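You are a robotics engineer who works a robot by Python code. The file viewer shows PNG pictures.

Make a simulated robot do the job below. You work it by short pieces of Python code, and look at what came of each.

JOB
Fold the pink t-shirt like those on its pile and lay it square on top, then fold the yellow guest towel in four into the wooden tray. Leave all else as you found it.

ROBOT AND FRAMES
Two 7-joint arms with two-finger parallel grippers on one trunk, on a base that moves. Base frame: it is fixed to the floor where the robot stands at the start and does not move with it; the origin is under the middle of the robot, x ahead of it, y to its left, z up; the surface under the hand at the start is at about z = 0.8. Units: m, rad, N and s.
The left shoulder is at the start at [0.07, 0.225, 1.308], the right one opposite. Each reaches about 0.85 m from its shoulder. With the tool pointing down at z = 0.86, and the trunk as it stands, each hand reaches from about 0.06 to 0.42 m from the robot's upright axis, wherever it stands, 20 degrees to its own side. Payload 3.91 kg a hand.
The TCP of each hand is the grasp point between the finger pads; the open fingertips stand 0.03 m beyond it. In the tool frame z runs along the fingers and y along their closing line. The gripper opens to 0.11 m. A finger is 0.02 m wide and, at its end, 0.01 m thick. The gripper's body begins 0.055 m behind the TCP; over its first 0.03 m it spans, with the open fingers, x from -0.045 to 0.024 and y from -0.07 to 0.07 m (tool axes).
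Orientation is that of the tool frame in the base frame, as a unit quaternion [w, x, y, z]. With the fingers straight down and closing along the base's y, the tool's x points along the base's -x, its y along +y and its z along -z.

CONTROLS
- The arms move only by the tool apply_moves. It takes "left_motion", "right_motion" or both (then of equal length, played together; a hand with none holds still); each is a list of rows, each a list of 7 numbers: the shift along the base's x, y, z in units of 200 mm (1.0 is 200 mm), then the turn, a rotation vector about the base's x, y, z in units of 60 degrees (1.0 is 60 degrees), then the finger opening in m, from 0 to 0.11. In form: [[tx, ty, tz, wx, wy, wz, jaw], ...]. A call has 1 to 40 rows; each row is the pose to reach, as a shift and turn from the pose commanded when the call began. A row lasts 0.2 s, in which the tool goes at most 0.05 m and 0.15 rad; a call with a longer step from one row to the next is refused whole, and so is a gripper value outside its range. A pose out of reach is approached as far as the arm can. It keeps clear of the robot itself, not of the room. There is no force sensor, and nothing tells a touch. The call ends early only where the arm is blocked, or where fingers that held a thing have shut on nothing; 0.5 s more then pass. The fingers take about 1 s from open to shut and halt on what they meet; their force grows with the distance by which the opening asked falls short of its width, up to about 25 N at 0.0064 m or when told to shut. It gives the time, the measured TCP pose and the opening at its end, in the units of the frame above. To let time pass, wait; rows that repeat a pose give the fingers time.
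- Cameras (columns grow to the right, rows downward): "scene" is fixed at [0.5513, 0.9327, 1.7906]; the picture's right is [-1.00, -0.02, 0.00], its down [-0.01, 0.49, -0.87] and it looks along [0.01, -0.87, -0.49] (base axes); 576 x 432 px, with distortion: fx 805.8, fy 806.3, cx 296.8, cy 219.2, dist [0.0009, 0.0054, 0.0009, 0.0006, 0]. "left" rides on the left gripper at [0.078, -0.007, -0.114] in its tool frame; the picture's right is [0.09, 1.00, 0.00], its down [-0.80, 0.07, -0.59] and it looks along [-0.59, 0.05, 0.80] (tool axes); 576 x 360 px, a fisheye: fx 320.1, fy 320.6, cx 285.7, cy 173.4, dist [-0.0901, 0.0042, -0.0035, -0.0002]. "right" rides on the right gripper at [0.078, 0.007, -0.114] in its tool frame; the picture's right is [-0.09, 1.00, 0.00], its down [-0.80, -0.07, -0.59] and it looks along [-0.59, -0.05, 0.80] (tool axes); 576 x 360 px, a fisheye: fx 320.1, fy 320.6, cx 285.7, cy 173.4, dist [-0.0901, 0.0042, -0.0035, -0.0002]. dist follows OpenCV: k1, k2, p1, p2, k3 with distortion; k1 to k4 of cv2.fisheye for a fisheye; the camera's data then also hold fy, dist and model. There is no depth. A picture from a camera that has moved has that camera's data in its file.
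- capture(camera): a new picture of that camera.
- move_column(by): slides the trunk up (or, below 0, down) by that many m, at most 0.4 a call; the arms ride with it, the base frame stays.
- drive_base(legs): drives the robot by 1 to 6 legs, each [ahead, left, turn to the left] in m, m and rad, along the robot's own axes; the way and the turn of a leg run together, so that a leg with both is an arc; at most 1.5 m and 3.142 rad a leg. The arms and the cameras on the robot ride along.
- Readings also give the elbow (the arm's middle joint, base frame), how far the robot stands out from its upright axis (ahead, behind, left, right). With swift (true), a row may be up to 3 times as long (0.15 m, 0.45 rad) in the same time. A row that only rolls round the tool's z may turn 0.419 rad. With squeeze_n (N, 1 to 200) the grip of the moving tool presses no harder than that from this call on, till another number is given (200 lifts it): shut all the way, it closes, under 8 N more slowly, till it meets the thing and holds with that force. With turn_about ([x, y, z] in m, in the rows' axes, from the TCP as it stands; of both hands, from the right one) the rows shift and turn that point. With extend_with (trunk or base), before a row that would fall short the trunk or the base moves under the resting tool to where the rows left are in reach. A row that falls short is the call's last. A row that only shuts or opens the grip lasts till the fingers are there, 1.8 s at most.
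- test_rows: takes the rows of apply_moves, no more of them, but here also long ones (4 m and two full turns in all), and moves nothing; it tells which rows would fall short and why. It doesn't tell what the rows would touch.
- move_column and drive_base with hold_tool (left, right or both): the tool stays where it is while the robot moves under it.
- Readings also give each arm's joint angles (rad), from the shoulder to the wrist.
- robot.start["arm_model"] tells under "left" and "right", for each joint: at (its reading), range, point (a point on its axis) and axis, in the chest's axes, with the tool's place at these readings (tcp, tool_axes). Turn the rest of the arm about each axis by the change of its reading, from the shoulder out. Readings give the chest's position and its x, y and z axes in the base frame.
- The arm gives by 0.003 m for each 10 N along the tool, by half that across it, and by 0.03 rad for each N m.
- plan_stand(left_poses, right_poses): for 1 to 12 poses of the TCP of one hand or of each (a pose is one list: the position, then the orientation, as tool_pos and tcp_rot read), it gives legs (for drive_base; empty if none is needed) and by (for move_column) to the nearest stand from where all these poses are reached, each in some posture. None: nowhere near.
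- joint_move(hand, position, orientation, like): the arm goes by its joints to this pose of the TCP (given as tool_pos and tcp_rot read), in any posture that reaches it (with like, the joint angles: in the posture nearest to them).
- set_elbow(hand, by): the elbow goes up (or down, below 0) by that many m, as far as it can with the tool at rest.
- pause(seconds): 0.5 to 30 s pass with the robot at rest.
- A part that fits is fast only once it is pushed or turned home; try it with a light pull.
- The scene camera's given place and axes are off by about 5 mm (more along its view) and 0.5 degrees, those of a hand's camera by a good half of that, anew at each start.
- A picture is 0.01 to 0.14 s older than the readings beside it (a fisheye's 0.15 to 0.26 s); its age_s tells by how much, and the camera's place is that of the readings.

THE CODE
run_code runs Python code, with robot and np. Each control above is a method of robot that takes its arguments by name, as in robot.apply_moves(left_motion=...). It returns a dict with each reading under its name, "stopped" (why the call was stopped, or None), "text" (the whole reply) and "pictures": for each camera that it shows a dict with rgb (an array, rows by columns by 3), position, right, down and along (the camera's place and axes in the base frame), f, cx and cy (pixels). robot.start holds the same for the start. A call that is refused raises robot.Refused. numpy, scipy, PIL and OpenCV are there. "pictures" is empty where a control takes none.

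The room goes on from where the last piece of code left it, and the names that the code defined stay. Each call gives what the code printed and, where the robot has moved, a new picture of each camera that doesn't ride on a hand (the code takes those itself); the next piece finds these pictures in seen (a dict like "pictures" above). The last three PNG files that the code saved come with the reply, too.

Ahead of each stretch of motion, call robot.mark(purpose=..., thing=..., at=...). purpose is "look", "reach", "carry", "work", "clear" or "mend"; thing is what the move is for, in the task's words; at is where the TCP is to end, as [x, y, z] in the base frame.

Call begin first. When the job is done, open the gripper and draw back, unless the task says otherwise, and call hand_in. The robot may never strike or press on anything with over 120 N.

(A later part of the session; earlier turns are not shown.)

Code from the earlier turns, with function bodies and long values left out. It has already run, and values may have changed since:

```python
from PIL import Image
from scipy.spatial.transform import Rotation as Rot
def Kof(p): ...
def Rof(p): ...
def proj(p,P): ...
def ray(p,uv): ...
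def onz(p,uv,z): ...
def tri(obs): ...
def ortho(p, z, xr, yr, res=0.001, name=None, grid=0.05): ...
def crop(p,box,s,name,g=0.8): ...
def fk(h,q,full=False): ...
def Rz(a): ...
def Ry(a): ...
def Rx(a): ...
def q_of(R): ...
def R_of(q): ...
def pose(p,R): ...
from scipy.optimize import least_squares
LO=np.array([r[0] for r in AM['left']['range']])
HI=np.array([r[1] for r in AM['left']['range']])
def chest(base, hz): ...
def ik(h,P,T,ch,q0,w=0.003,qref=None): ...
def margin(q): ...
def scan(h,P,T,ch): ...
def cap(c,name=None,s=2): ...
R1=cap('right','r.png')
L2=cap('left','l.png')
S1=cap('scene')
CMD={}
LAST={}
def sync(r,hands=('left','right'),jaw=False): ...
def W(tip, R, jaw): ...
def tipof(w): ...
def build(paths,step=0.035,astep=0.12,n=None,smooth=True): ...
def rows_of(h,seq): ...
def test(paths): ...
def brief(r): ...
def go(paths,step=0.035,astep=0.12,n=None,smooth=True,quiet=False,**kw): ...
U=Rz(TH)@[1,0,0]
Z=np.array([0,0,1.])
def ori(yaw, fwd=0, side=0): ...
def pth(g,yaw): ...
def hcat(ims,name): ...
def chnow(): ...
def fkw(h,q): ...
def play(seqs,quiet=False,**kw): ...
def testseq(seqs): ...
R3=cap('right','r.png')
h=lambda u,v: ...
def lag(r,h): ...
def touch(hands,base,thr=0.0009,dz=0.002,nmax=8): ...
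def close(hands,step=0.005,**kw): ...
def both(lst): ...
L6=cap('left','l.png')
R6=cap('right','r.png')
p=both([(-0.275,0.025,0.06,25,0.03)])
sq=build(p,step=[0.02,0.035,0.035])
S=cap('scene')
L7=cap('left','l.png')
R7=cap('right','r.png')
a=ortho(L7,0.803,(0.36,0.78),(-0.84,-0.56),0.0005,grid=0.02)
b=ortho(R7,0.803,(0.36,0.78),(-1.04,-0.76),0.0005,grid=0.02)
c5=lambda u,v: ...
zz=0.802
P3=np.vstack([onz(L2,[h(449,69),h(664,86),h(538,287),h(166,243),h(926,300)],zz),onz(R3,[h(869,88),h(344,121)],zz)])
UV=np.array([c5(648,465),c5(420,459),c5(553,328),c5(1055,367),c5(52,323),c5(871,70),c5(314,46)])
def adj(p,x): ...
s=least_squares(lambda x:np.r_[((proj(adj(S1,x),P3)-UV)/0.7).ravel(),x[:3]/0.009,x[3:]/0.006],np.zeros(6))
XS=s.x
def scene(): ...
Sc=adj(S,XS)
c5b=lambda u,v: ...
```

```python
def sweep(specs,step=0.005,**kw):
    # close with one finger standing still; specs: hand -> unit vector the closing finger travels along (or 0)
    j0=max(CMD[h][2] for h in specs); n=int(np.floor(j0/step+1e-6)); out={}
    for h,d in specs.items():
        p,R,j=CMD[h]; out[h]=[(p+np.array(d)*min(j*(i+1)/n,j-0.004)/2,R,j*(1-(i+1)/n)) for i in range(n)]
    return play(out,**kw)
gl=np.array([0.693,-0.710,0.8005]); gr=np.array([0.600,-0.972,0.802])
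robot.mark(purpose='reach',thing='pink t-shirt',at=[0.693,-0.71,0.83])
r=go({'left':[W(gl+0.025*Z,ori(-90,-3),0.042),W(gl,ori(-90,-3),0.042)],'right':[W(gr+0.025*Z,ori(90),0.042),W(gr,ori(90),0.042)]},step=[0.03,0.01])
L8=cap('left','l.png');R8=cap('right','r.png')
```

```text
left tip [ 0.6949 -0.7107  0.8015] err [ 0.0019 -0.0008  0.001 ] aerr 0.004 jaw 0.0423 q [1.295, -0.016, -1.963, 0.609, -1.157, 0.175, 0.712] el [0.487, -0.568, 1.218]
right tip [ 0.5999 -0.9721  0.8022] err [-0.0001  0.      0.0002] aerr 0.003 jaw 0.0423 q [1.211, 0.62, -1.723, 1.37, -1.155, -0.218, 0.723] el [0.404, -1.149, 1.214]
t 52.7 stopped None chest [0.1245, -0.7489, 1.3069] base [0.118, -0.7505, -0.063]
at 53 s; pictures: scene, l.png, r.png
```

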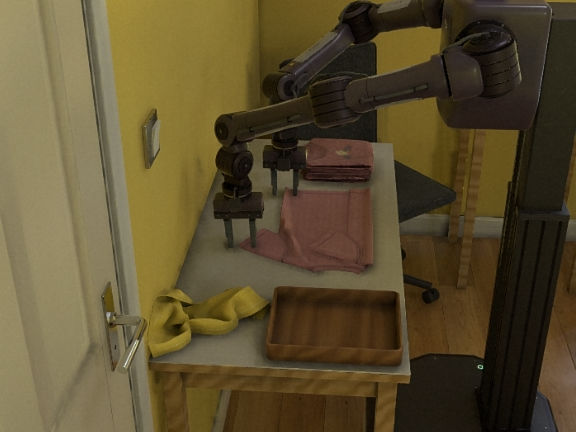

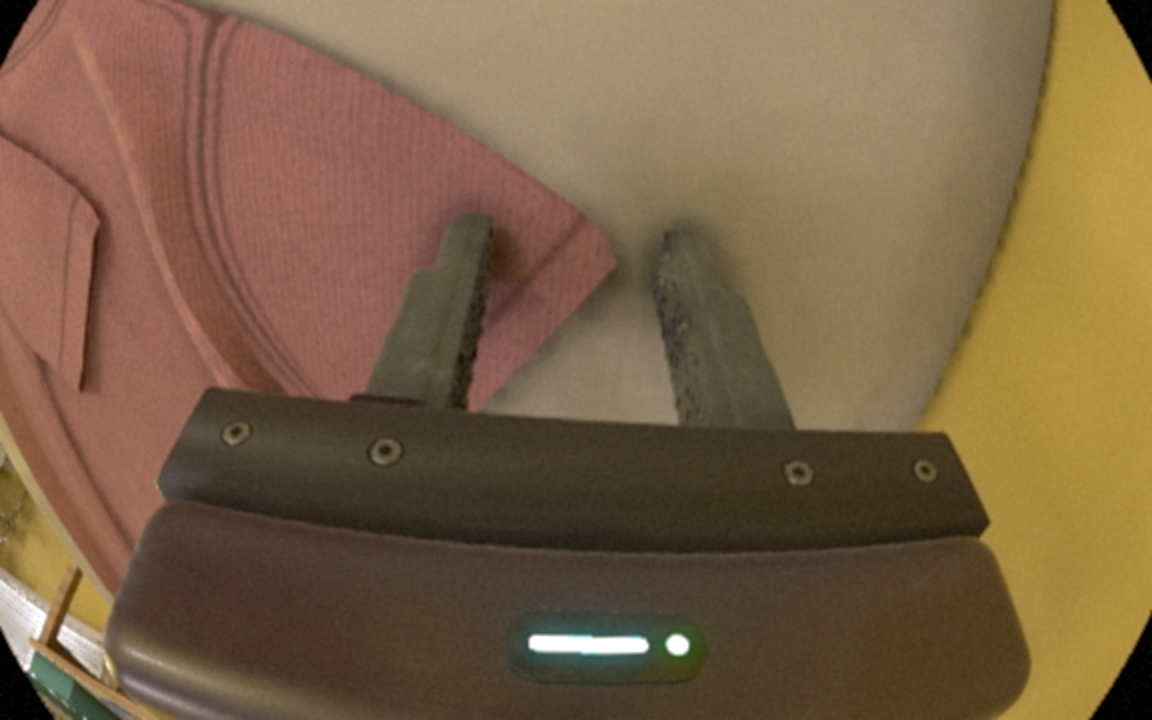

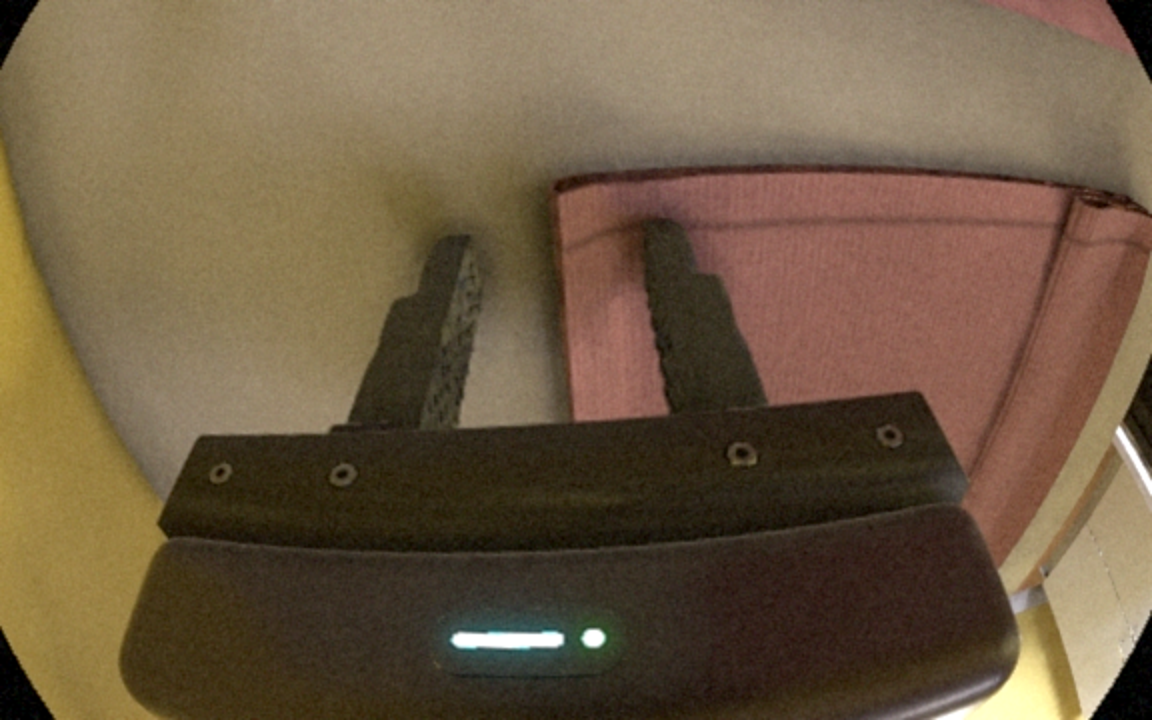

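```python
def sweep(specs,step=0.005,**kw):
    j0=max(CMD[h][2] for h in specs); n=int(np.floor(j0/step+1e-6)); out={}
    for h,d in specs.items():
        p,R,j=CMD[h]; out[h]=[(p+np.array(d)*min(j*i/n,j-0.004)/2,R,j*max(0,1-(i+1)/n)) for i in range(n+1)]
    return play(out,**kw)
robot.mark(purpose='work',thing='pink t-shirt',at=[0.675,-0.71,0.83])
r=sweep({'left':-U,'right':-U})
L8=cap('left');R8=cap('right')
hcat([crop(L8,(200,50,380,200),3,'x.png'),crop(R8,(200,50,380,200),3,'x.png')],'c.png')
```

```text
left tip [ 0.6772 -0.7099  0.8019] err [ 0.0031 -0.001   0.0014] aerr 0.003 jaw 0.0025 q [1.304, 0.077, -1.918, 0.794, -1.155, 0.089, 0.778] el [0.491, -0.541, 1.221]
right tip [ 0.5825 -0.9706  0.8025] err [0.0012 0.0005 0.0005] aerr 0.011 jaw 0.0025 q [1.199, 0.661, -1.721, 1.461, -1.152, -0.262, 0.761] el [0.396, -1.159, 1.214]
t 55.2 stopped None chest [0.1249, -0.7492, 1.3067] base [0.118, -0.7505, -0.063]
at 55 s; pictures: scene, x.png, c.png
```

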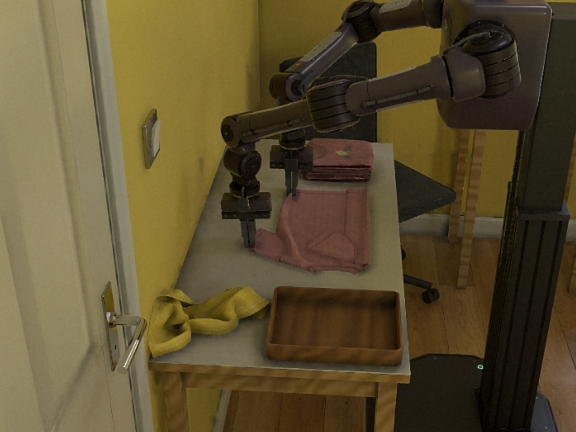

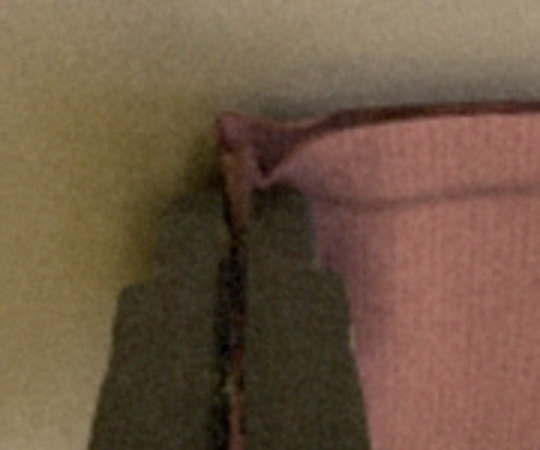

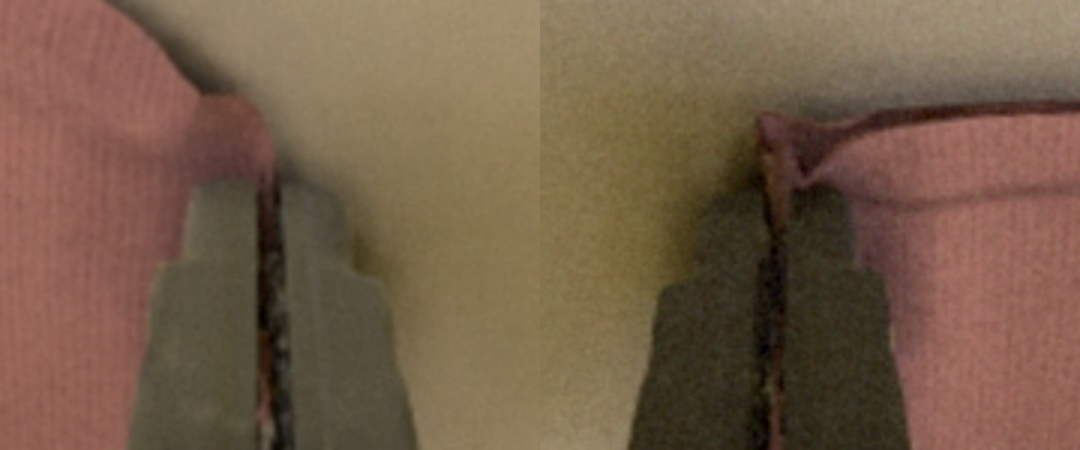

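```python
def arc(hn,yaw,Rr,endshift,hend,f0,f1,n=8,hs=0.92):
    t0=tipof(CMD[hn]); out=[]
    for i in range(1,n+1):
        s=i/n; th=np.pi*s
        out.append(W(t0+U*(Rr*(np.cos(th)-1)+endshift*s)+Z*(hs*Rr*np.sin(th)+hend*s),ori(yaw,f0+(f1-f0)*s),0))
    return out
robot.mark(purpose='work',thing='pink t-shirt',at=[0.43,-0.70,0.85])
sq=build({'left':arc('left',-90,0.114,0.004,0.024,-3,38),'right':arc('right',90,0.035,0.004,0.018,0,38)},step=0.025)
print(testseq(sq)); r=play(sq)
S=scene();crop(S,(230,150,400,290),6,'c.png')
L8=cap('left','l.png');R8=cap('right','r.png')
```

```text
every row is in reach
left tip [ 0.4497 -0.6965  0.8246] err [-0.0005 -0.0005  0.0003] aerr 0.008 jaw 0.0025 q [1.213, 0.126, -2.264, 1.993, -1.464, -1.223, 2.199] el [0.48, -0.522, 1.19]
right tip [ 0.514  -0.9672  0.8197] err [-0.001   0.     -0.0002] aerr 0.008 jaw 0.0025 q [1.108, 1.007, -2.199, 2.079, 0.185, -1.012, 0.159] el [0.311, -1.23, 1.219]
t 59.5 stopped None chest [0.1234, -0.7494, 1.3068] base [0.118, -0.7505, -0.063]
at 60 s; pictures: scene, c.png, l.png, r.png
```

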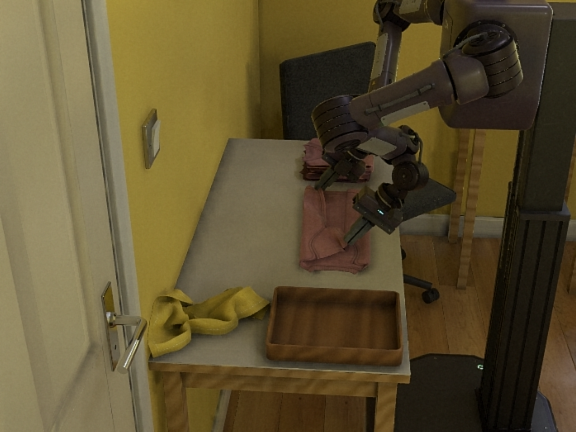

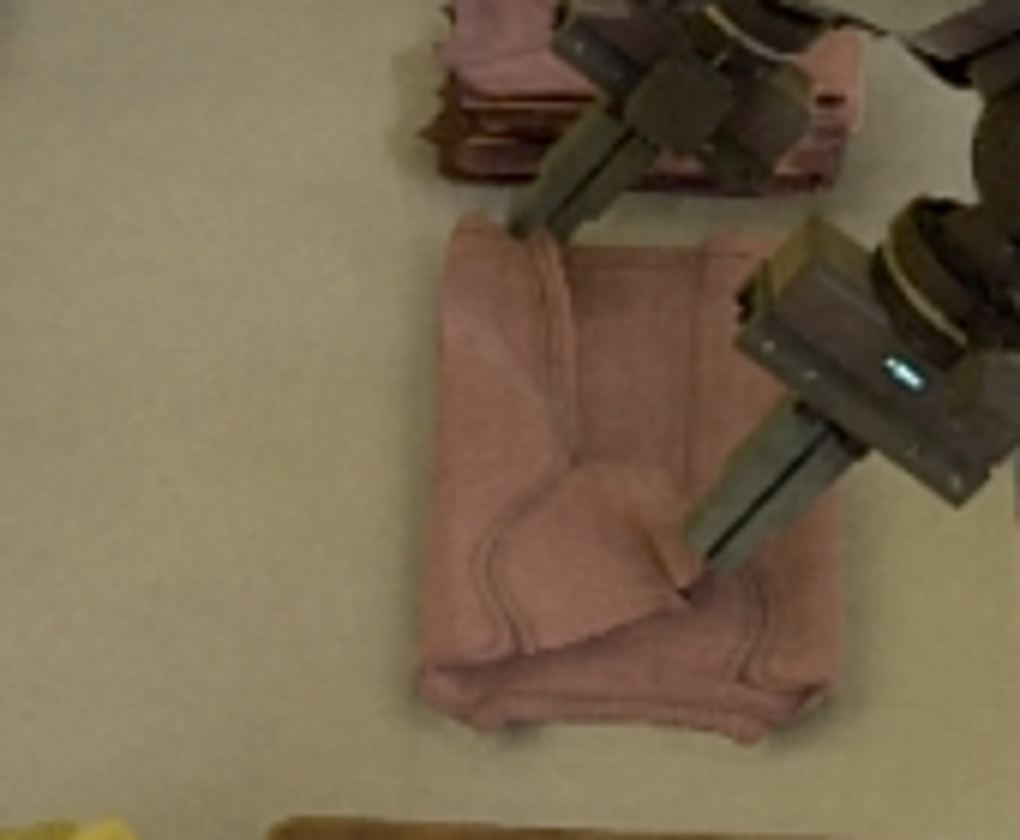

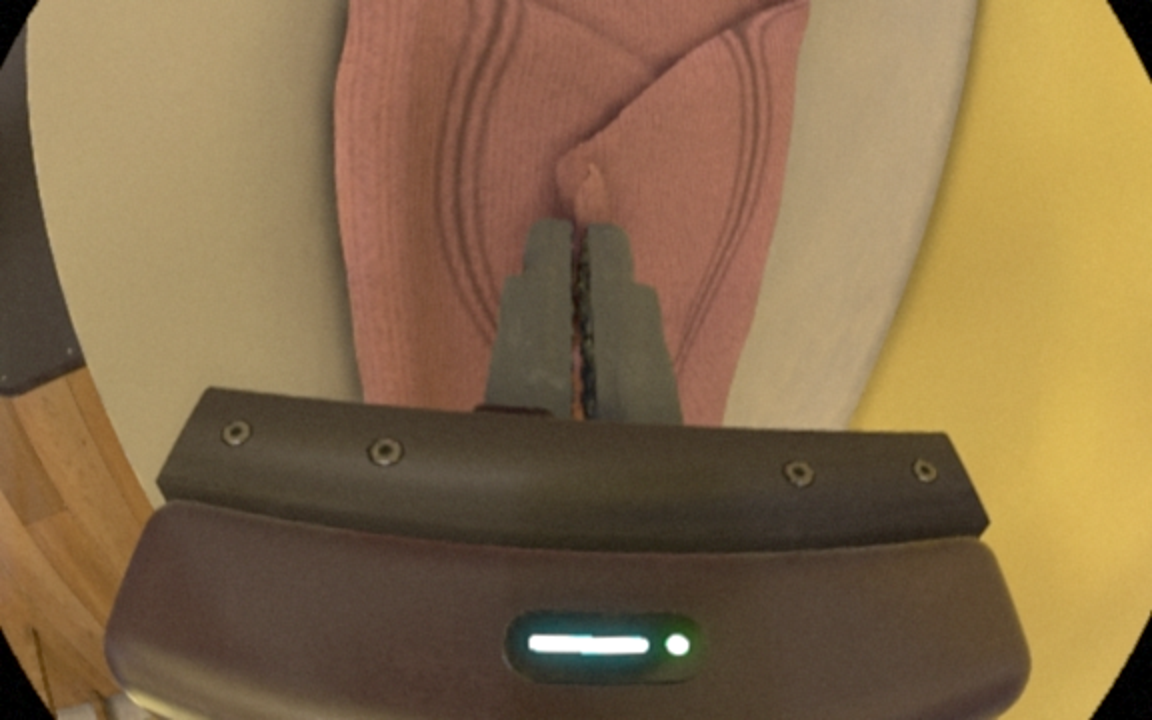

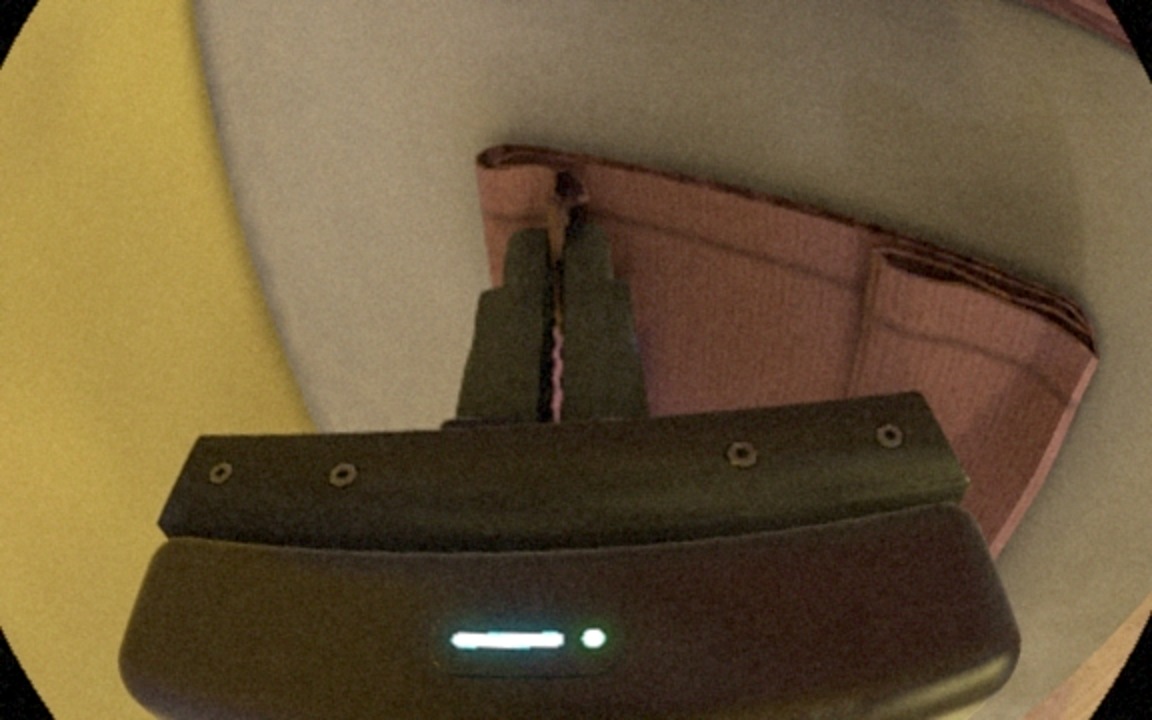

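```python
c6=lambda u,v:(230+u/6-.42,150+v/6-.42)
print(onz(S,[c6(418,680),c6(843,680),c6(432,480),c6(443,270)],0.808))
print(onz(S,[c6(478,730),c6(750,742)],0.803))
print(onz(R8,[h(477,160),h(1098,352)],0.812))
# pile
c10=lambda u,v:(285+u/10-.45,125+v/10-.45)
Sp=adj(S1,XS)
print('pile',tri([(R1,h(859,139)),(Sp,c10(565,277))]), tri([(R1,h(764,321)),(Sp,c10(182,208))]),tri([(R1,h(898,308)),(Sp,c10(172,352))]))
a=ortho(R1,0.848,(0.33,0.6),(-1.26,-1.0),0.0005,grid=0.02);b=ortho(Sp,0.848,(0.33,0.6),(-1.26,-1.0),0.0005,grid=0.02)
hcat([a,b],'o.png')
```

```text
[[ 0.56168787 -0.6213182   0.808     ]
 [ 0.4014668  -0.62560951  0.808     ]
 [ 0.55813465 -0.77237596  0.808     ]
 [ 0.55542668 -0.95644809  0.808     ]]
[[ 0.53893467 -0.59505036  0.803     ]
 [ 0.43796348 -0.58955055  0.803     ]]
[[ 0.55133198 -0.98816178  0.812     ]
 [ 0.38270193 -0.97506659  0.812     ]]
pile (array([ 0.44974751, -1.12663849,  0.85252004]), [0.0033, 0.0033]) (array([ 0.55728186, -1.1783107 ,  0.84814369]), [0.0031, 0.0031]) (array([ 0.55992058, -1.08799314,  0.84597444]), [0.002, 0.002])
at 60 s; pictures: o.png
```

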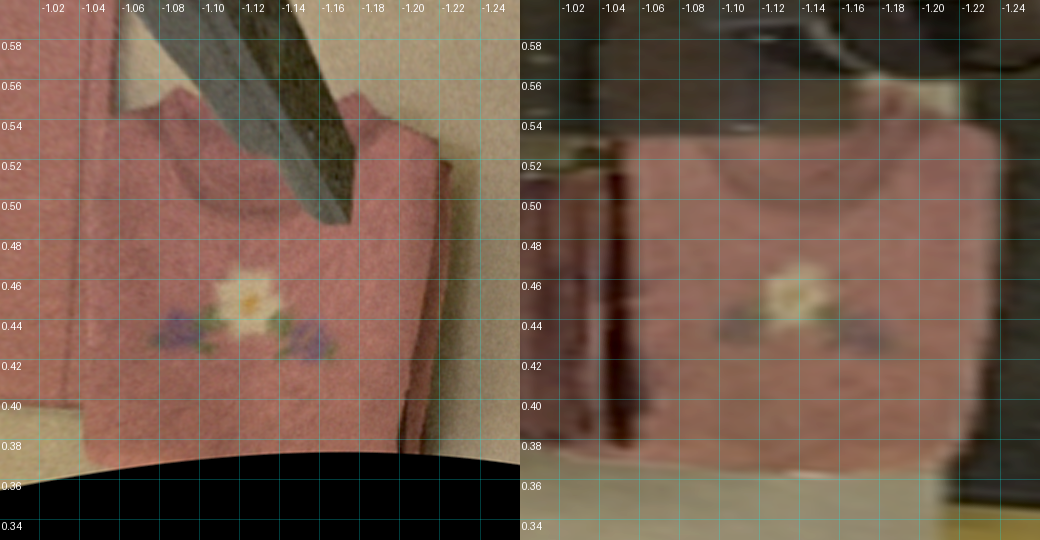

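```python
robot.mark(purpose='clear',thing='pink t-shirt',at=[0.42,-0.69,0.92])
tl=tipof(CMD['left']);tr=tipof(CMD['right'])-0.005*U
r=go({'left':[W(tl,ori(-90,38),0)],'right':[W(tr,ori(90,38),0)]},n=[1],quiet=True)
r=go({'left':[W(tl,ori(-90,38),0.02)],'right':[W(tr,ori(90,38),0.02)]},n=[1],quiet=True)
r=go({'left':[W(tl-0.025*U+0.025*Z,ori(-90,36),0.024),W(tl+0.0*U+0.09*Z,ori(-100,15),0.04)],'right':[W(tr-0.025*U+0.025*Z,ori(90,36),0.024),W(tr-0.06*U+0.085*Z,ori(75,15),0.04)]},step=[0.015,0.03])
S=scene();crop(S,(230,150,400,290),6,'c.png')
L9=cap('left','l.png');R9=cap('right','r.png')
def two(yn,yf,z,side,j,xn=0.40,xf=0.535):
    return W((xf,yf,z),ori(-180,0,side),j),W((xn,yn,z),ori(0,0,side),j)
ws=[two(-0.975,-0.982,0.86,0,0.04),two(-0.975,-0.982,0.803,0,0.04),two(-0.8,-0.807,0.98,-15,0,0.41,0.54),two(-0.62,-0.627,0.82,-35,0,0.42,0.545)]
print(testseq(build({'left':[w[0] for w in ws],'right':[w[1] for w in ws]})))
```

```text
t: 63.1
left_tool_pos: [0.4074, -0.6934, 0.8721]
left_tcp_rot: [0.223, 0.692, 0.653, 0.213]
left_grip_width: 0.0285
left_joint angles: [1.443, -0.236, -2.464, 2.115, -1.484, -0.944, 2.66]
left_elbow: [0.482, -0.627, 1.254]
left hand out of reach, approached as far as the arm can: row 4 (row 4: the arm would meet the robot's body; short by 0.015 m and 0.105 rad)
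right_tool_pos: [0.4601, -0.9637, 0.8817]
right_tcp_rot: [0.185, -0.638, 0.723, -0.19]
right_grip_width: 0.0285
right_joint angles: [0.96, 1.164, -1.85, 2.264, -0.335, -1.052, 0.461]
right_elbow: [0.268, -1.251, 1.224]
left joints allow a turn about the tool's z of: [0.175, -0.349]
right joints allow a turn about the tool's z of: [4.887, -4.014]
trunk travel left (down, up): [-0.802, 0.138]
robot x, y, heading: [0.118, -0.7505, -0.063]
stands out: [0.43, 0.26, 0.29, 0.56]
chest position: [0.123, -0.7499, 1.3061]
chest axes: [[0.9981, -0.0609, -0.0029], [0.0609, 0.9981, 0.0015], [0.0028, -0.0017, 1.0]]
Traceback (most recent call last):
  File "code28", line 6, in <module>
    r=go({'left':[W(tl-0.025*U+0.025*Z,ori(-90,36),0.024),W(tl+0.0*U+0.09*Z,ori(-100,15),0.04)],'right':[W(tr-0.025*U+0.025*Z,ori(90,36),0.024),W(tr-0.06*U+0.085*Z,ori(75,15),0.04)]},step=[0.015,0.03])
  File "code9", line 53, in go
    def go(paths,step=0.035,astep=0.12,n=None,smooth=True,quiet=False,**kw): return play(build(paths,step,astep,n,smooth),quiet,**kw)
                                                                                    ~~~~^^^^^^^^^^^^^^^^^^^^^^^^^^^^^^^^^^^^^^^^^^^^^
  File "code12", line 9, in play
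    print(r['text']); sync(r,tuple(seqs)); raise RuntimeError('call ended early')
                                           ^^^^^^^^^^^^^^^^^^^^^^^^^^^^^^^^^^^^^^
RuntimeError: call ended early
at 63 s; pictures: scene
```

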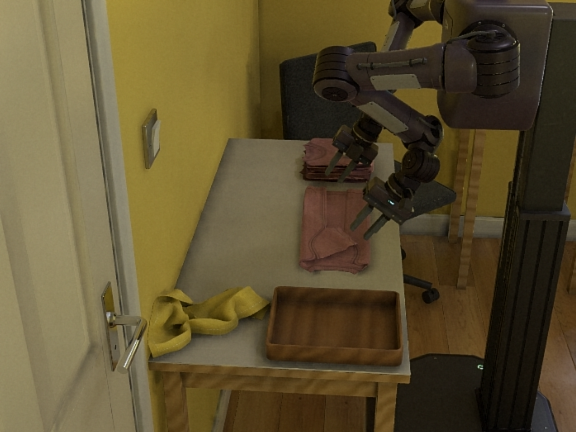

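```python
S=scene();crop(S,(270,165,400,285),8,'c.png')
L9=cap('left','l.png');R9=cap('right','r.png')
def ikpath(hn,ws,ch,q0,w=0.004):
    qs=[];es=[];q=np.array(q0,float)
    for x in ws:
        q,e=ik(hn,x[0],x[1],ch,q,w=w); qs.append(q);es.append(e)
    return np.array(qs),np.array(es)
def bestik(hn,x,ch,qn,w=0.01):
    # posture near a nominal one, away from the limits
    c,Rc=ch; Pl=Rc.T@(x[0]-c); Tl=Rc.T@x[1]; mid=(LO+HI)/2; hw=(HI-LO)/2
    def f(q):
        p,t=fk(hn,q); return np.r_[p-Pl,0.3*Rot.from_matrix(t@Tl.T).as_rotvec(),0.01*((q-mid)/hw)**3,0.0005*(q-qn)]
    s=least_squares(f,np.clip(qn,LO+.01,HI-.01),bounds=(LO,HI)); return s.x,np.linalg.norm(s.fun[:6])
def two(yn,yf,z,side,j,xn=0.40,xf=0.535):
    return W((xf,yf,z),ori(-180,0,side),j),W((xn,yn,z),ori(0,0,side),j)
ws=[two(-0.975,-0.982,0.803,0,0.04),two(-0.8,-0.807,0.98,-15,0,0.41,0.54),two(-0.62,-0.627,0.82,-35,0,0.42,0.545),two(-0.62,-0.627,0.80,0,0,0.42,0.545),two(-0.72,-0.727,1.05,-20,0,0.42,0.545)]
for base in [(0.05,-0.75,-3.5),(0.05,-0.70,-30),(0.08,-0.6,-40),(0.12,-0.75,-3.5)]:
    ch=chest(base,1.307); print(base)
    for k,hn in enumerate(['left','right']):
        qn=np.array([1.4,0.5,-2.0,1.5,-1.0,0,[2.4,2.3][k]])
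        for w in ws:
            q,e=bestik(hn,w[k],ch,qn); pts=fk(hn,q,True)[2]
            print('  ',hn,np.round(q,2),round(e,4),round(margin(q),2),np.round(pts[3],2))
```

```text
(0.05, -0.75, -3.5)
   left [ 0.69 -0.4  -0.71  0.65 -0.66 -1.27 -1.7 ] 0.0409 0.0 [ 0.25  0.1  -0.2 ]
   left [ 1.72  0.29 -1.91  1.55 -1.02  0.22 -0.26] 0.0001 0.45 [0.36 0.3  0.04]
   left [ 1.01  0.84 -1.52  1.37 -0.86  0.26 -1.11] 0.0001 0.61 [ 0.25  0.44 -0.11]
   left [ 1.29  0.5  -1.87  1.36 -1.09 -0.15 -0.7 ] 0.0002 0.37 [ 0.33  0.36 -0.08]
   left [ 1.87  0.61 -1.91  1.75 -1.04  0.35 -0.35] 0.0001 0.43 [0.31 0.38 0.07]
   right [ 1.06  0.89 -1.68  1.85 -1.14 -0.44  2.45] 0.0005 0.33 [ 0.24 -0.44 -0.1 ]
   right [ 1.74  0.08 -1.92  1.67 -1.47  0.21  3.  ] 0.0527 0.0 [ 0.36 -0.23  0.05]
   right [ 1.21 -0.4  -1.97  0.97 -1.47 -0.2   3.  ] 0.1218 0.0 [ 0.32 -0.09 -0.1 ]
   right [ 0.21 -0.26 -0.86  1.27 -0.15 -1.6   1.03] 0.0005 0.15 [ 0.14 -0.13 -0.28]
   right [ 2.08 -0.4  -2.05  1.33 -1.47  0.7   3.  ] 0.0418 0.0 [ 0.31 -0.09  0.12]
(0.05, -0.7, -30)
   left [ 1.26 -0.18 -1.93  0.52 -1.15  0.1  -0.33] 0.0017 0.22 [ 0.34  0.16 -0.1 ]
   left [ 1.7   0.87 -1.88  1.9  -1.09  0.03 -0.09] 0.0002 0.38 [0.27 0.45 0.02]
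   left [ 0.29  1.4  -1.01  1.75 -0.53  0.21 -0.93] 0.0 0.76 [ 0.1   0.52 -0.06]
   left [ 1.06  1.09 -1.65  1.73 -1.07 -0.31 -0.54] 0.0002 0.4 [ 0.2   0.48 -0.08]
   left [ 1.84  1.25 -1.81  2.09 -1.2   0.17 -0.22] 0.0003 0.26 [0.18 0.51 0.03]
   right [ 1.26  0.34 -1.85  1.44 -1.15 -0.24  2.2 ] 0.0003 0.32 [ 0.34 -0.3  -0.09]
   right [ 1.91 -0.36 -1.99  1.54 -1.31  0.29  2.95] 0.0011 0.04 [ 0.33 -0.1   0.08]
   right [ 0.38 -0.4  -1.5   1.09  0.02 -1.87  0.92] 0.0874 0.0 [ 0.17 -0.09 -0.25]
   right [ 0.21 -0.4  -1.1   1.11 -0.18 -1.53  0.85] 0.0134 0.0 [ 0.13 -0.09 -0.26]
   right [ 1.99 -0.4  -1.76  1.51 -1.47  0.34  2.96] 0.0524 0.0 [ 0.31 -0.09  0.11]
(0.08, -0.6, -40)
   left [ 1.32 -0.33 -2.57  0.41 -0.84  0.65  0.2 ] 0.0046 0.0 [ 0.33  0.12 -0.09]
   left [ 1.7   0.82 -1.88  1.89 -1.08 -0.02  0.14] 0.0002 0.38 [0.28 0.43 0.02]
   left [ 0.19  1.44 -1.03  1.92 -0.33  0.02 -0.74] 0.0 0.59 [ 0.09  0.52 -0.05]
   left [ 1.06  1.06 -1.68  1.81 -1.07 -0.36 -0.26] 0.0002 0.39 [ 0.21  0.48 -0.08]
   left [ 1.83  1.21 -1.8   2.17 -1.19  0.07  0.05] 0.0003 0.28 [0.19 0.5  0.03]
   right [ 1.28  0.32 -1.86  1.28 -1.13 -0.15  1.9 ] 0.0003 0.34 [ 0.34 -0.3  -0.09]
   right [ 1.93 -0.24 -2.02  1.67 -1.26  0.22  2.78] 0.0008 0.16 [ 0.34 -0.13  0.1 ]
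   right [ 0.39 -0.4  -1.57  1.07 -0.   -1.89  0.84] 0.0323 0.0 [ 0.17 -0.09 -0.25]
   right [ 0.14 -0.28 -1.09  1.29 -0.1  -1.6   0.57] 0.0006 0.12 [ 0.12 -0.12 -0.28]
   right [ 2.03 -0.4  -1.8   1.57 -1.47  0.33  2.83] 0.0186 0.0 [ 0.31 -0.09  0.12]
(0.12, -0.75, -3.5)
   left [ 0.51 -0.4  -0.77  0.85 -0.58 -1.41 -1.71] 0.0206 0.0 [ 0.21  0.1  -0.23]
   left [ 1.73  0.35 -1.9   1.82 -1.01  0.11 -0.09] 0.0001 0.46 [0.35 0.31 0.04]
   left [ 0.83  1.   -1.41  1.65 -0.82  0.13 -1.08] 0.0001 0.65 [ 0.2   0.47 -0.12]
   left [ 1.26  0.61 -1.89  1.64 -1.09 -0.29 -0.57] 0.0002 0.37 [ 0.31  0.38 -0.08]
   left [ 1.88  0.71 -1.87  2.02 -1.04  0.25 -0.2 ] 0.0001 0.42 [0.3  0.41 0.07]
   right [ 0.87  1.01 -1.6   2.04 -1.14 -0.59  2.47] 0.0006 0.33 [ 0.2  -0.47 -0.11]
   right [ 1.69  0.18 -1.87  1.83 -1.47  0.18  3.  ] 0.0964 0.0 [ 0.36 -0.26  0.03]
   right [ 1.11 -0.4  -1.95  1.   -1.47 -0.26  3.  ] 0.1255 0.0 [ 0.3  -0.09 -0.13]
   right [ 0.92 -0.22 -1.65  1.21 -1.39 -0.61  2.97] 0.0013 0.04 [ 0.3  -0.14 -0.17]
   right [ 2.12 -0.4  -2.    1.44 -1.47  0.78  3.  ] 0.0859 0.0 [ 0.3  -0.09  0.14]
at 63 s; pictures: c.png, l.png, r.png
```

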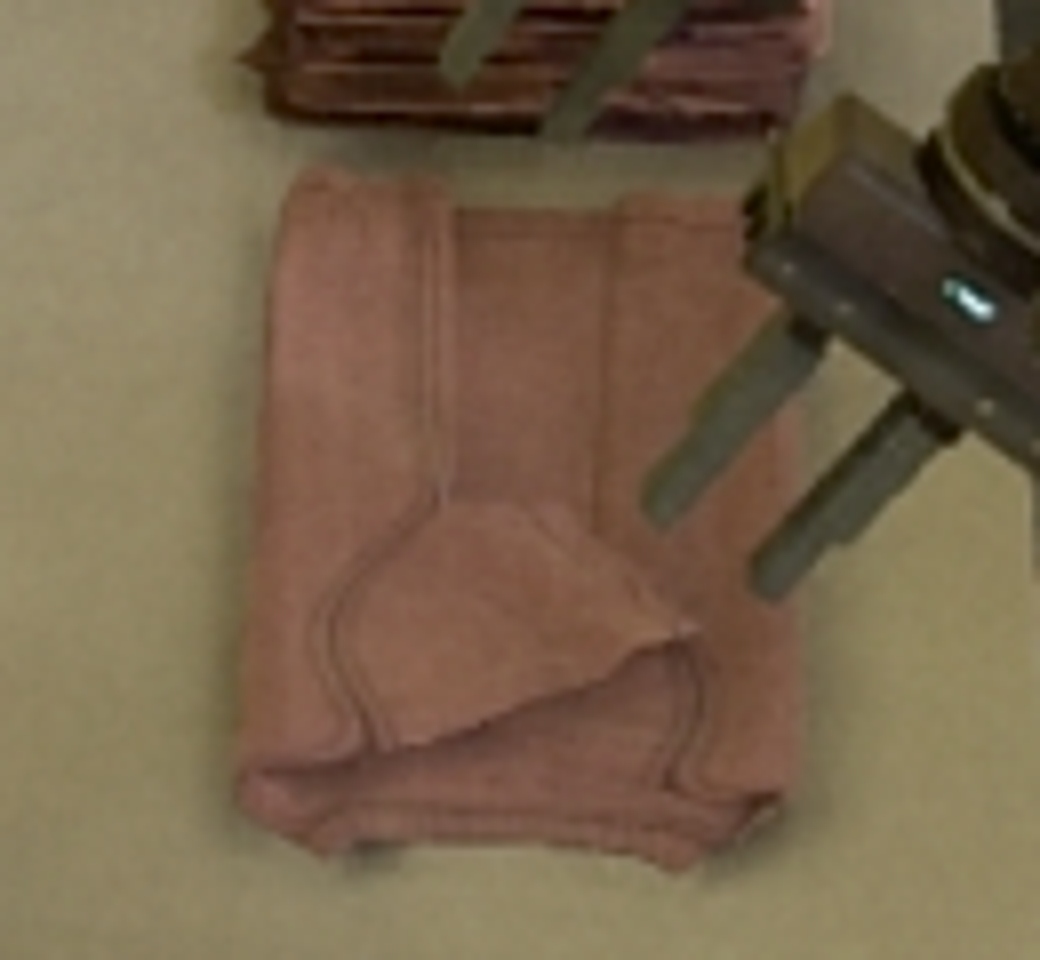

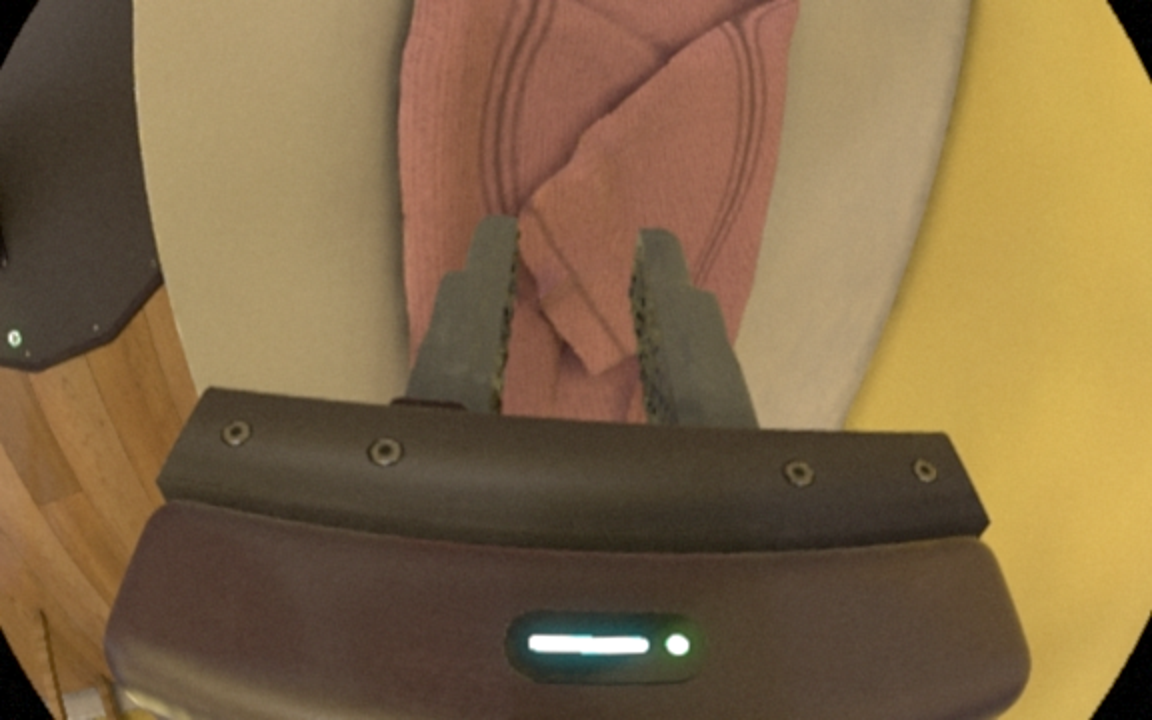

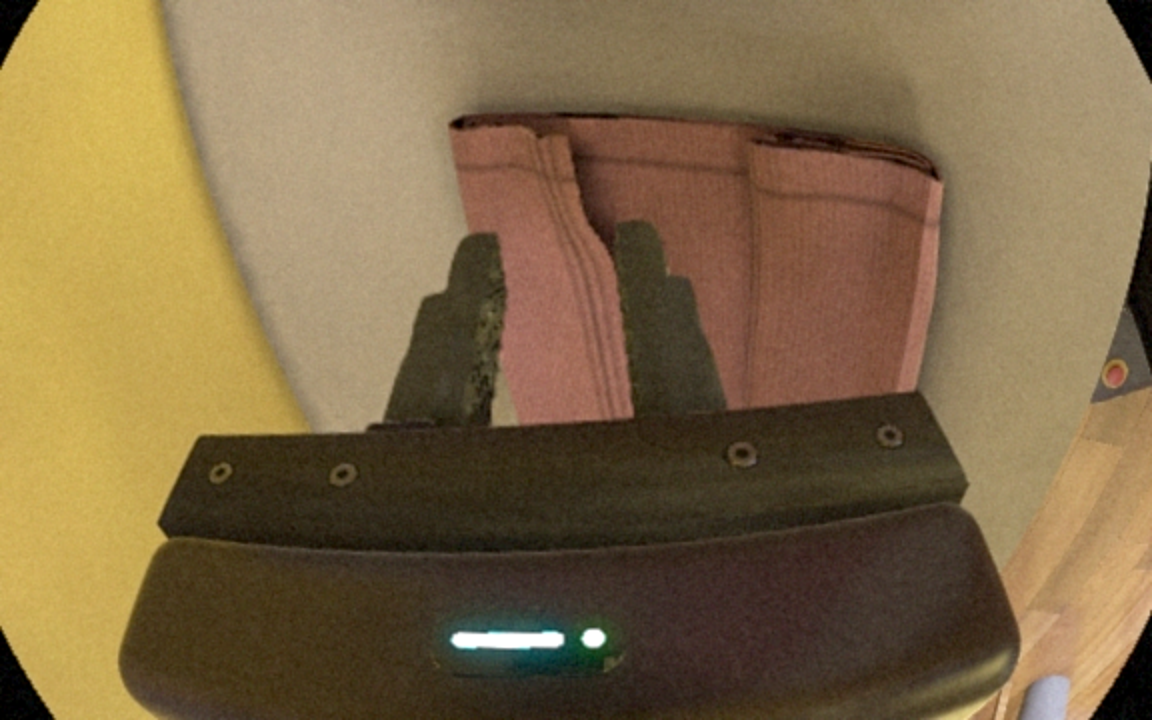

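```python
def segd(a,b,c,d):
    s=np.linspace(0,1,12)[:,None]; A=a+(b-a)*s; B=c+(d-c)*s
    return np.min(np.linalg.norm(A[:,None]-B[None],axis=2))
def evalpair(wl,wr,ch,ql=None,qr=None):
    ql,el=bestik('left',wl,ch,np.array([1.4,0.6,-1.9,1.5,-1.0,0,-0.3]) if ql is None else ql)
    qr,er=bestik('right',wr,ch,np.array([1.4,0.4,-1.9,1.5,-1.0,0,2.2]) if qr is None else qr)
    pl=fk('left',ql,True)[2];pr=fk('right',qr,True)[2]
    d=min(segd(pl[i],pl[j],pr[k],pr[l]) for i,j in [(3,4),(4,5)] for k,l in [(3,4),(4,5)])
    return ql,qr,max(el,er),min(margin(ql),margin(qr)),d
for hd in [-3,-20,-35,-50]:
  for bx in [0.05,0.14]:
    s=''
    for dy in [-0.1,0,0.1,0.2,0.3,0.4]:
        ch=chest((bx,-0.8+dy,hd),1.307); res=[evalpair(*two(-0.8,-0.807,z,0,0,0.41,0.54),ch) for z in (0.8,0.94)]
        e=max(x[2] for x in res); m=min(x[3] for x in res); d=min(x[4] for x in res)
        s+=f' | dy{dy}: '+(f'm{m:.2f} d{d:.2f}' if e<0.003 else '   --      ')
    print(hd,bx,s)
```

```text
-3 0.05  | dy-0.1:    --       | dy0:    --       | dy0.1:    --       | dy0.2:    --       | dy0.3:    --       | dy0.4:    --      
-3 0.14  | dy-0.1:    --       | dy0:    --       | dy0.1:    --       | dy0.2:    --       | dy0.3:    --       | dy0.4:    --      
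-20 0.05  | dy-0.1:    --       | dy0: m0.00 d0.12 | dy0.1: m0.06 d0.12 | dy0.2: m0.26 d0.10 | dy0.3:    --       | dy0.4:    --      
-20 0.14  | dy-0.1:    --       | dy0:    --       | dy0.1:    --       | dy0.2: m0.10 d0.11 | dy0.3: m0.00 d0.10 | dy0.4:    --      
-35 0.05  | dy-0.1:    --       | dy0:    --       | dy0.1: m0.19 d0.13 | dy0.2: m0.27 d0.12 | dy0.3: m0.25 d0.11 | dy0.4:    --      
-35 0.14  | dy-0.1:    --       | dy0:    --       | dy0.1: m0.01 d0.12 | dy0.2: m0.23 d0.12 | dy0.3: m0.30 d0.11 | dy0.4:    --      
-50 0.05  | dy-0.1:    --       | dy0:    --       | dy0.1:    --       | dy0.2: m0.12 d0.13 | dy0.3: m0.24 d0.12 | dy0.4:    --      
-50 0.14  | dy-0.1:    --       | dy0:    --       | dy0.1: m0.08 d0.12 | dy0.2: m0.26 d0.13 | dy0.3: m0.31 d0.12 | dy0.4: m0.30 d0.11
at 63 s; pictures: none, as the robot has not moved
```

```python
def basenow():
    b=LAST['robot x, y, heading']; return (b[0],b[1],np.degrees(b[2]))
def rel2now(w,base):   # pose that, after driving to base, becomes w
    b=basenow(); R=Rz(b[2]-base[2]); return (R@(w[0]-np.array([base[0],base[1],0]))+np.array([b[0],b[1],0]),R@w[1],w[2])
def leg_to(base):
    b=basenow(); th=np.radians(base[2]-b[2]); d=Rz(-b[2]-np.degrees(th)/2)@np.array([base[0]-b[0],base[1]-b[1],0])
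    k=1 if abs(th)<1e-6 else (th/2)/np.sin(th/2)
    return [float(d[0]*k),float(d[1]*k),float(th)]
A=(0.08,-0.68,-38)
hl,hr=two(-0.972,-0.980,0.91,0,0.045,0.402,0.532)
print(evalpair(hl,hr,chest(A,1.307)))
pl=rel2now(hl,A);pr=rel2now(hr,A); print(tipof(pl),tipof(pr))
sq=build({'left':[W((0.50,-0.68,0.89),ori(-105,15),0.04),pl],'right':[W((0.49,-0.92,0.89),ori(75,15),0.04),pr]})
print(testseq(sq))
ws=[two(-0.965,-0.973,0.802,0,0.04,0.402,0.532),two(-0.90,-0.908,0.93,0,0,0.406,0.536),two(-0.87,-0.878,0.95,0,0,0.406,0.536),two(-0.835,-0.843,0.81,0,0,0.41,0.54),two(-0.83,-0.838,0.80,-10,0,0.41,0.54),two(-0.90,-0.908,1.07,0,0,0.41,0.54)]
sq2=build({'left':[W((0.50,-0.68,0.89),ori(-105,15),0.04),pl]+[rel2now(w[0],A) for w in ws],'right':[W((0.49,-0.92,0.89),ori(75,15),0.04),pr]+[rel2now(w[1],A) for w in ws]})
print(len(sq2['left']),testseq(sq2))
```

```text
(array([ 1.62648821,  0.12651614, -2.05879281,  1.2027873 , -1.13847392,
        0.22096847,  0.14574323]), array([ 1.64350482,  0.26101219, -2.00893372,  1.67386507, -1.14422253,
        0.03141369,  2.36819023]), np.float64(0.00031520218247850306), np.float64(0.32185747427707145), np.float64(0.11563331127783005))
[ 0.66044271 -0.74276017  0.91      ] [ 0.54864698 -0.80958618  0.91      ]
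every row is in reach
38 every row is in reach
at 63 s; pictures: scene
```

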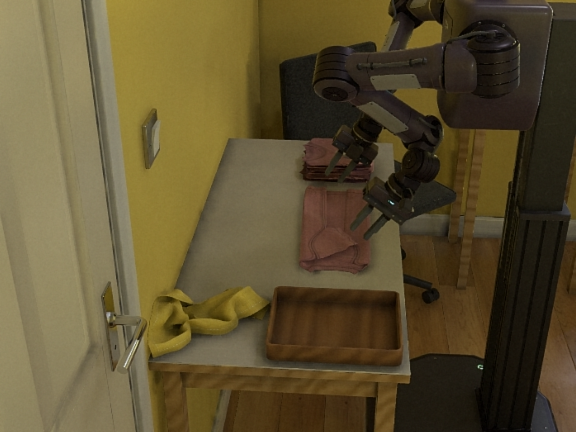

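```python
robot.mark(purpose='reach',thing='pink t-shirt',at=[0.532,-0.98,0.94])
r=play(sq)
def drive(base,**kw):
    r=robot.drive_base(legs=[leg_to(base)],**kw); sync(r); brief(r); return r
r=drive(A)
S=scene();crop(S,(250,110,420,290),5,'c.png')
L9=cap('left','l.png');R9=cap('right','r.png')
```

```text
left tip [ 0.6616 -0.7428  0.9097] err [ 0.0013 -0.     -0.0003] aerr 0.005 jaw 0.0445 q [1.618, 0.138, -2.021, 1.22, -1.164, 0.19, 0.147] el [0.504, -0.522, 1.313]
right tip [ 0.5499 -0.81    0.9101] err [ 0.0013 -0.0003  0.0001] aerr 0.007 jaw 0.0445 q [1.443, 0.333, -1.745, 1.656, -1.368, -0.141, 2.279] el [0.457, -1.074, 1.267]
t 66.9 stopped None chest [0.1261, -0.7485, 1.307] base [0.118, -0.7505, -0.063]
left tip [ 0.5329 -0.9759  0.9101] err [0. 0. 0.] aerr 0.0 jaw 0.0445 q [1.593, 0.145, -1.976, 1.204, -1.201, 0.161, 0.12] el [0.527, -0.703, 1.305]
right tip [ 0.4031 -0.9684  0.9105] err [0. 0. 0.] aerr 0.0 jaw 0.0445 q [1.445, 0.333, -1.744, 1.655, -1.37, -0.138, 2.279] el [0.18, -1.135, 1.266]
t 69.4 stopped None chest [0.0853, -0.68, 1.3059] base [0.0803, -0.6773, -0.652]
at 69 s; pictures: scene, c.png, l.png, r.png
```

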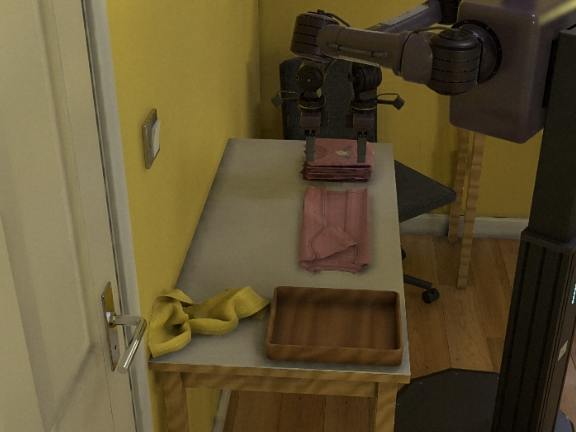

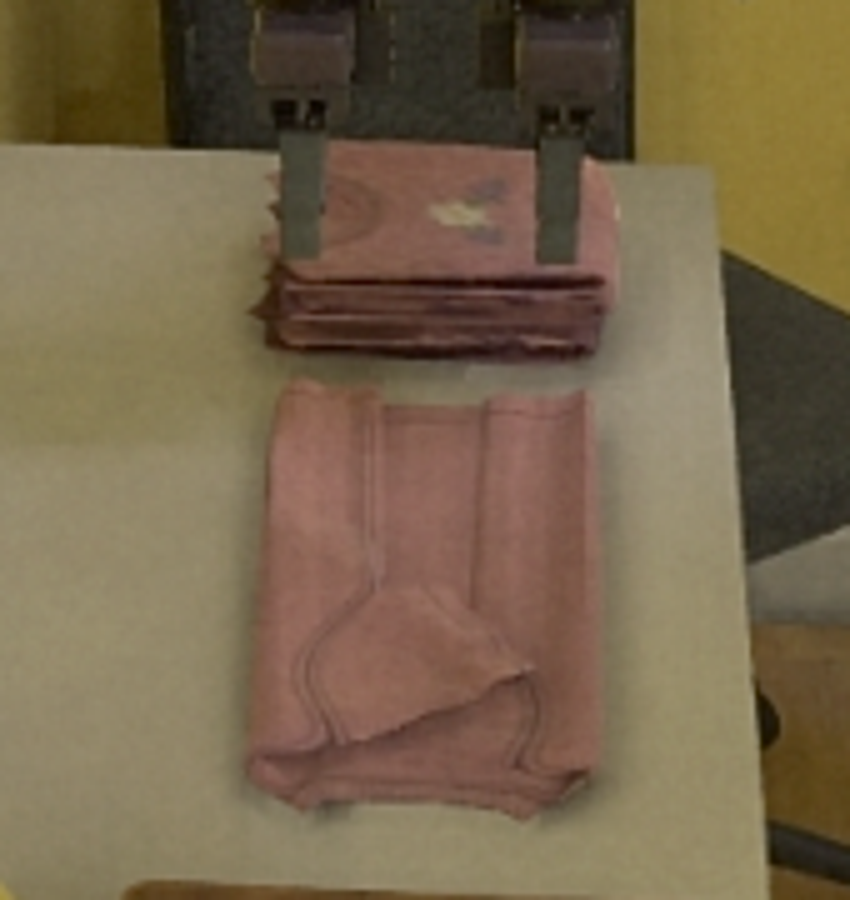

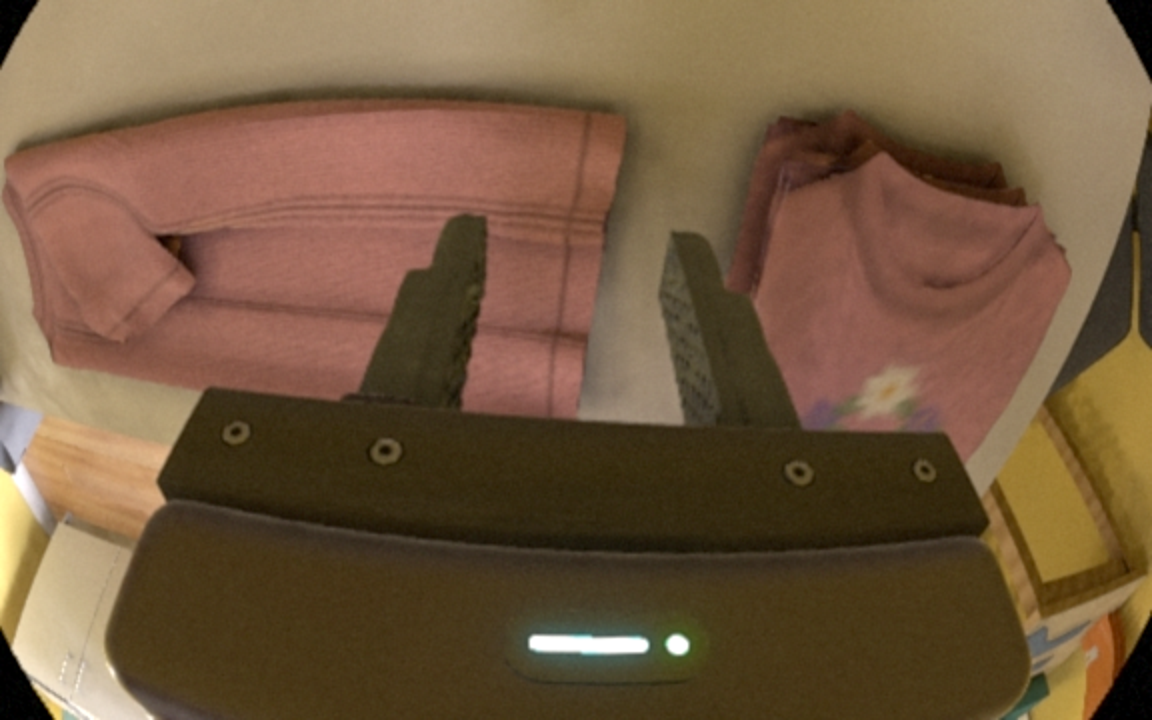

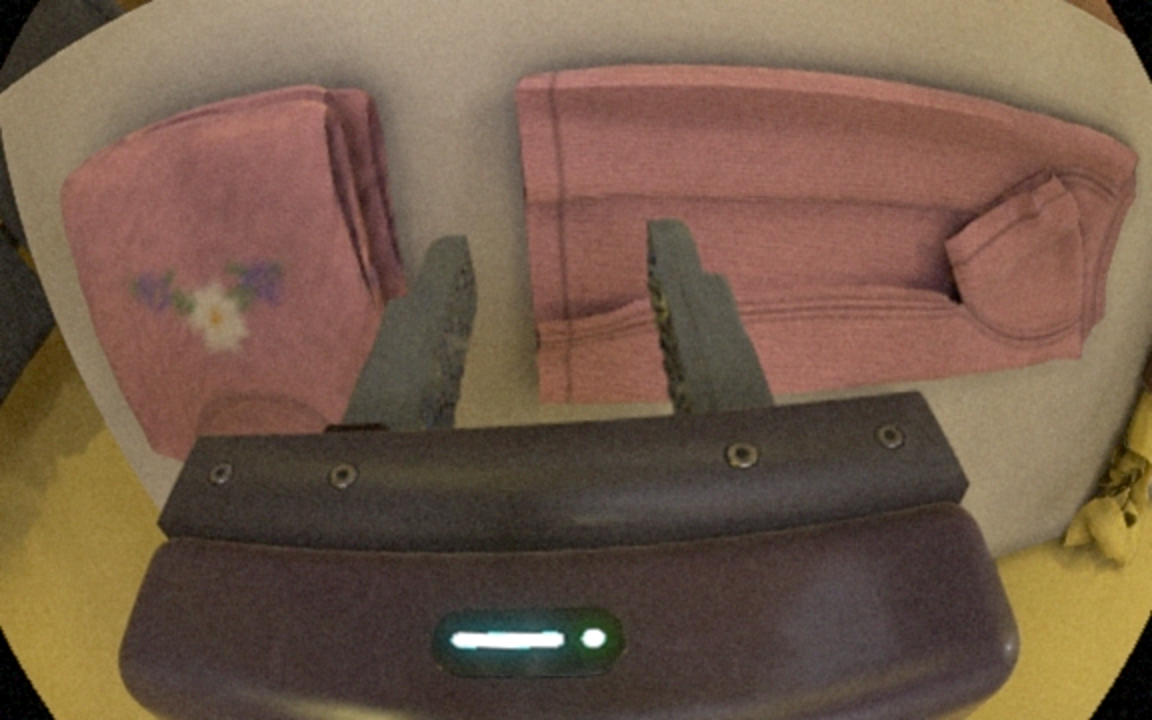

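```python
print('pile flower',tri([(L9,h(886,394)),(R9,h(215,316))]))
print('hem far',tri([(L9,h(626,116)),(R9,h(541,401))]))
print('flapedge',tri([(L9,h(587,338)),(R9,h(524,199))]))
print('flapedge2',tri([(L9,h(604,233)),(R9,h(536,322))]))
print('sleevecorner',tri([(L9,h(195,281)),(R9,h(946,243))]))
a=ortho(L9,0.808,(0.35,0.6),(-1.05,-0.55),0.0005,grid=0.02);b=ortho(R9,0.808,(0.35,0.6),(-1.05,-0.55),0.0005,grid=0.02)
def vcat(ims,name):
    I=Image.new('RGB',(max(i.width for i in ims),sum(i.height for i in ims)));y=0
    for i in ims: I.paste(i,(0,y));y+=i.height
    I.save(name)
vcat([a,b],'o.png')
a=ortho(L9,0.851,(0.33,0.6),(-1.26,-1.0),0.0005,grid=0.02);b=ortho(R9,0.851,(0.33,0.6),(-1.26,-1.0),0.0005,grid=0.02)
hcat([a,b],'o2.png')
crop(L9,(350,40,550,230),5,'c.png',0.6)
```

```text
pile flower (array([ 0.43767534, -1.13050425,  0.84807361]), [0.0015, 0.0015])
hem far (array([ 0.54242428, -0.9994472 ,  0.80154101]), [0.0027, 0.0027])
flapedge (array([ 0.43002223, -0.98916152,  0.80033545]), [0.0025, 0.0025])
flapedge2 (array([ 0.49002602, -0.99327885,  0.80602855]), [0.0026, 0.0026])
sleevecorner (array([ 0.46617354, -0.78486032,  0.80911263]), [0.0024, 0.0024])
at 69 s; pictures: o.png, o2.png, c.png
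```

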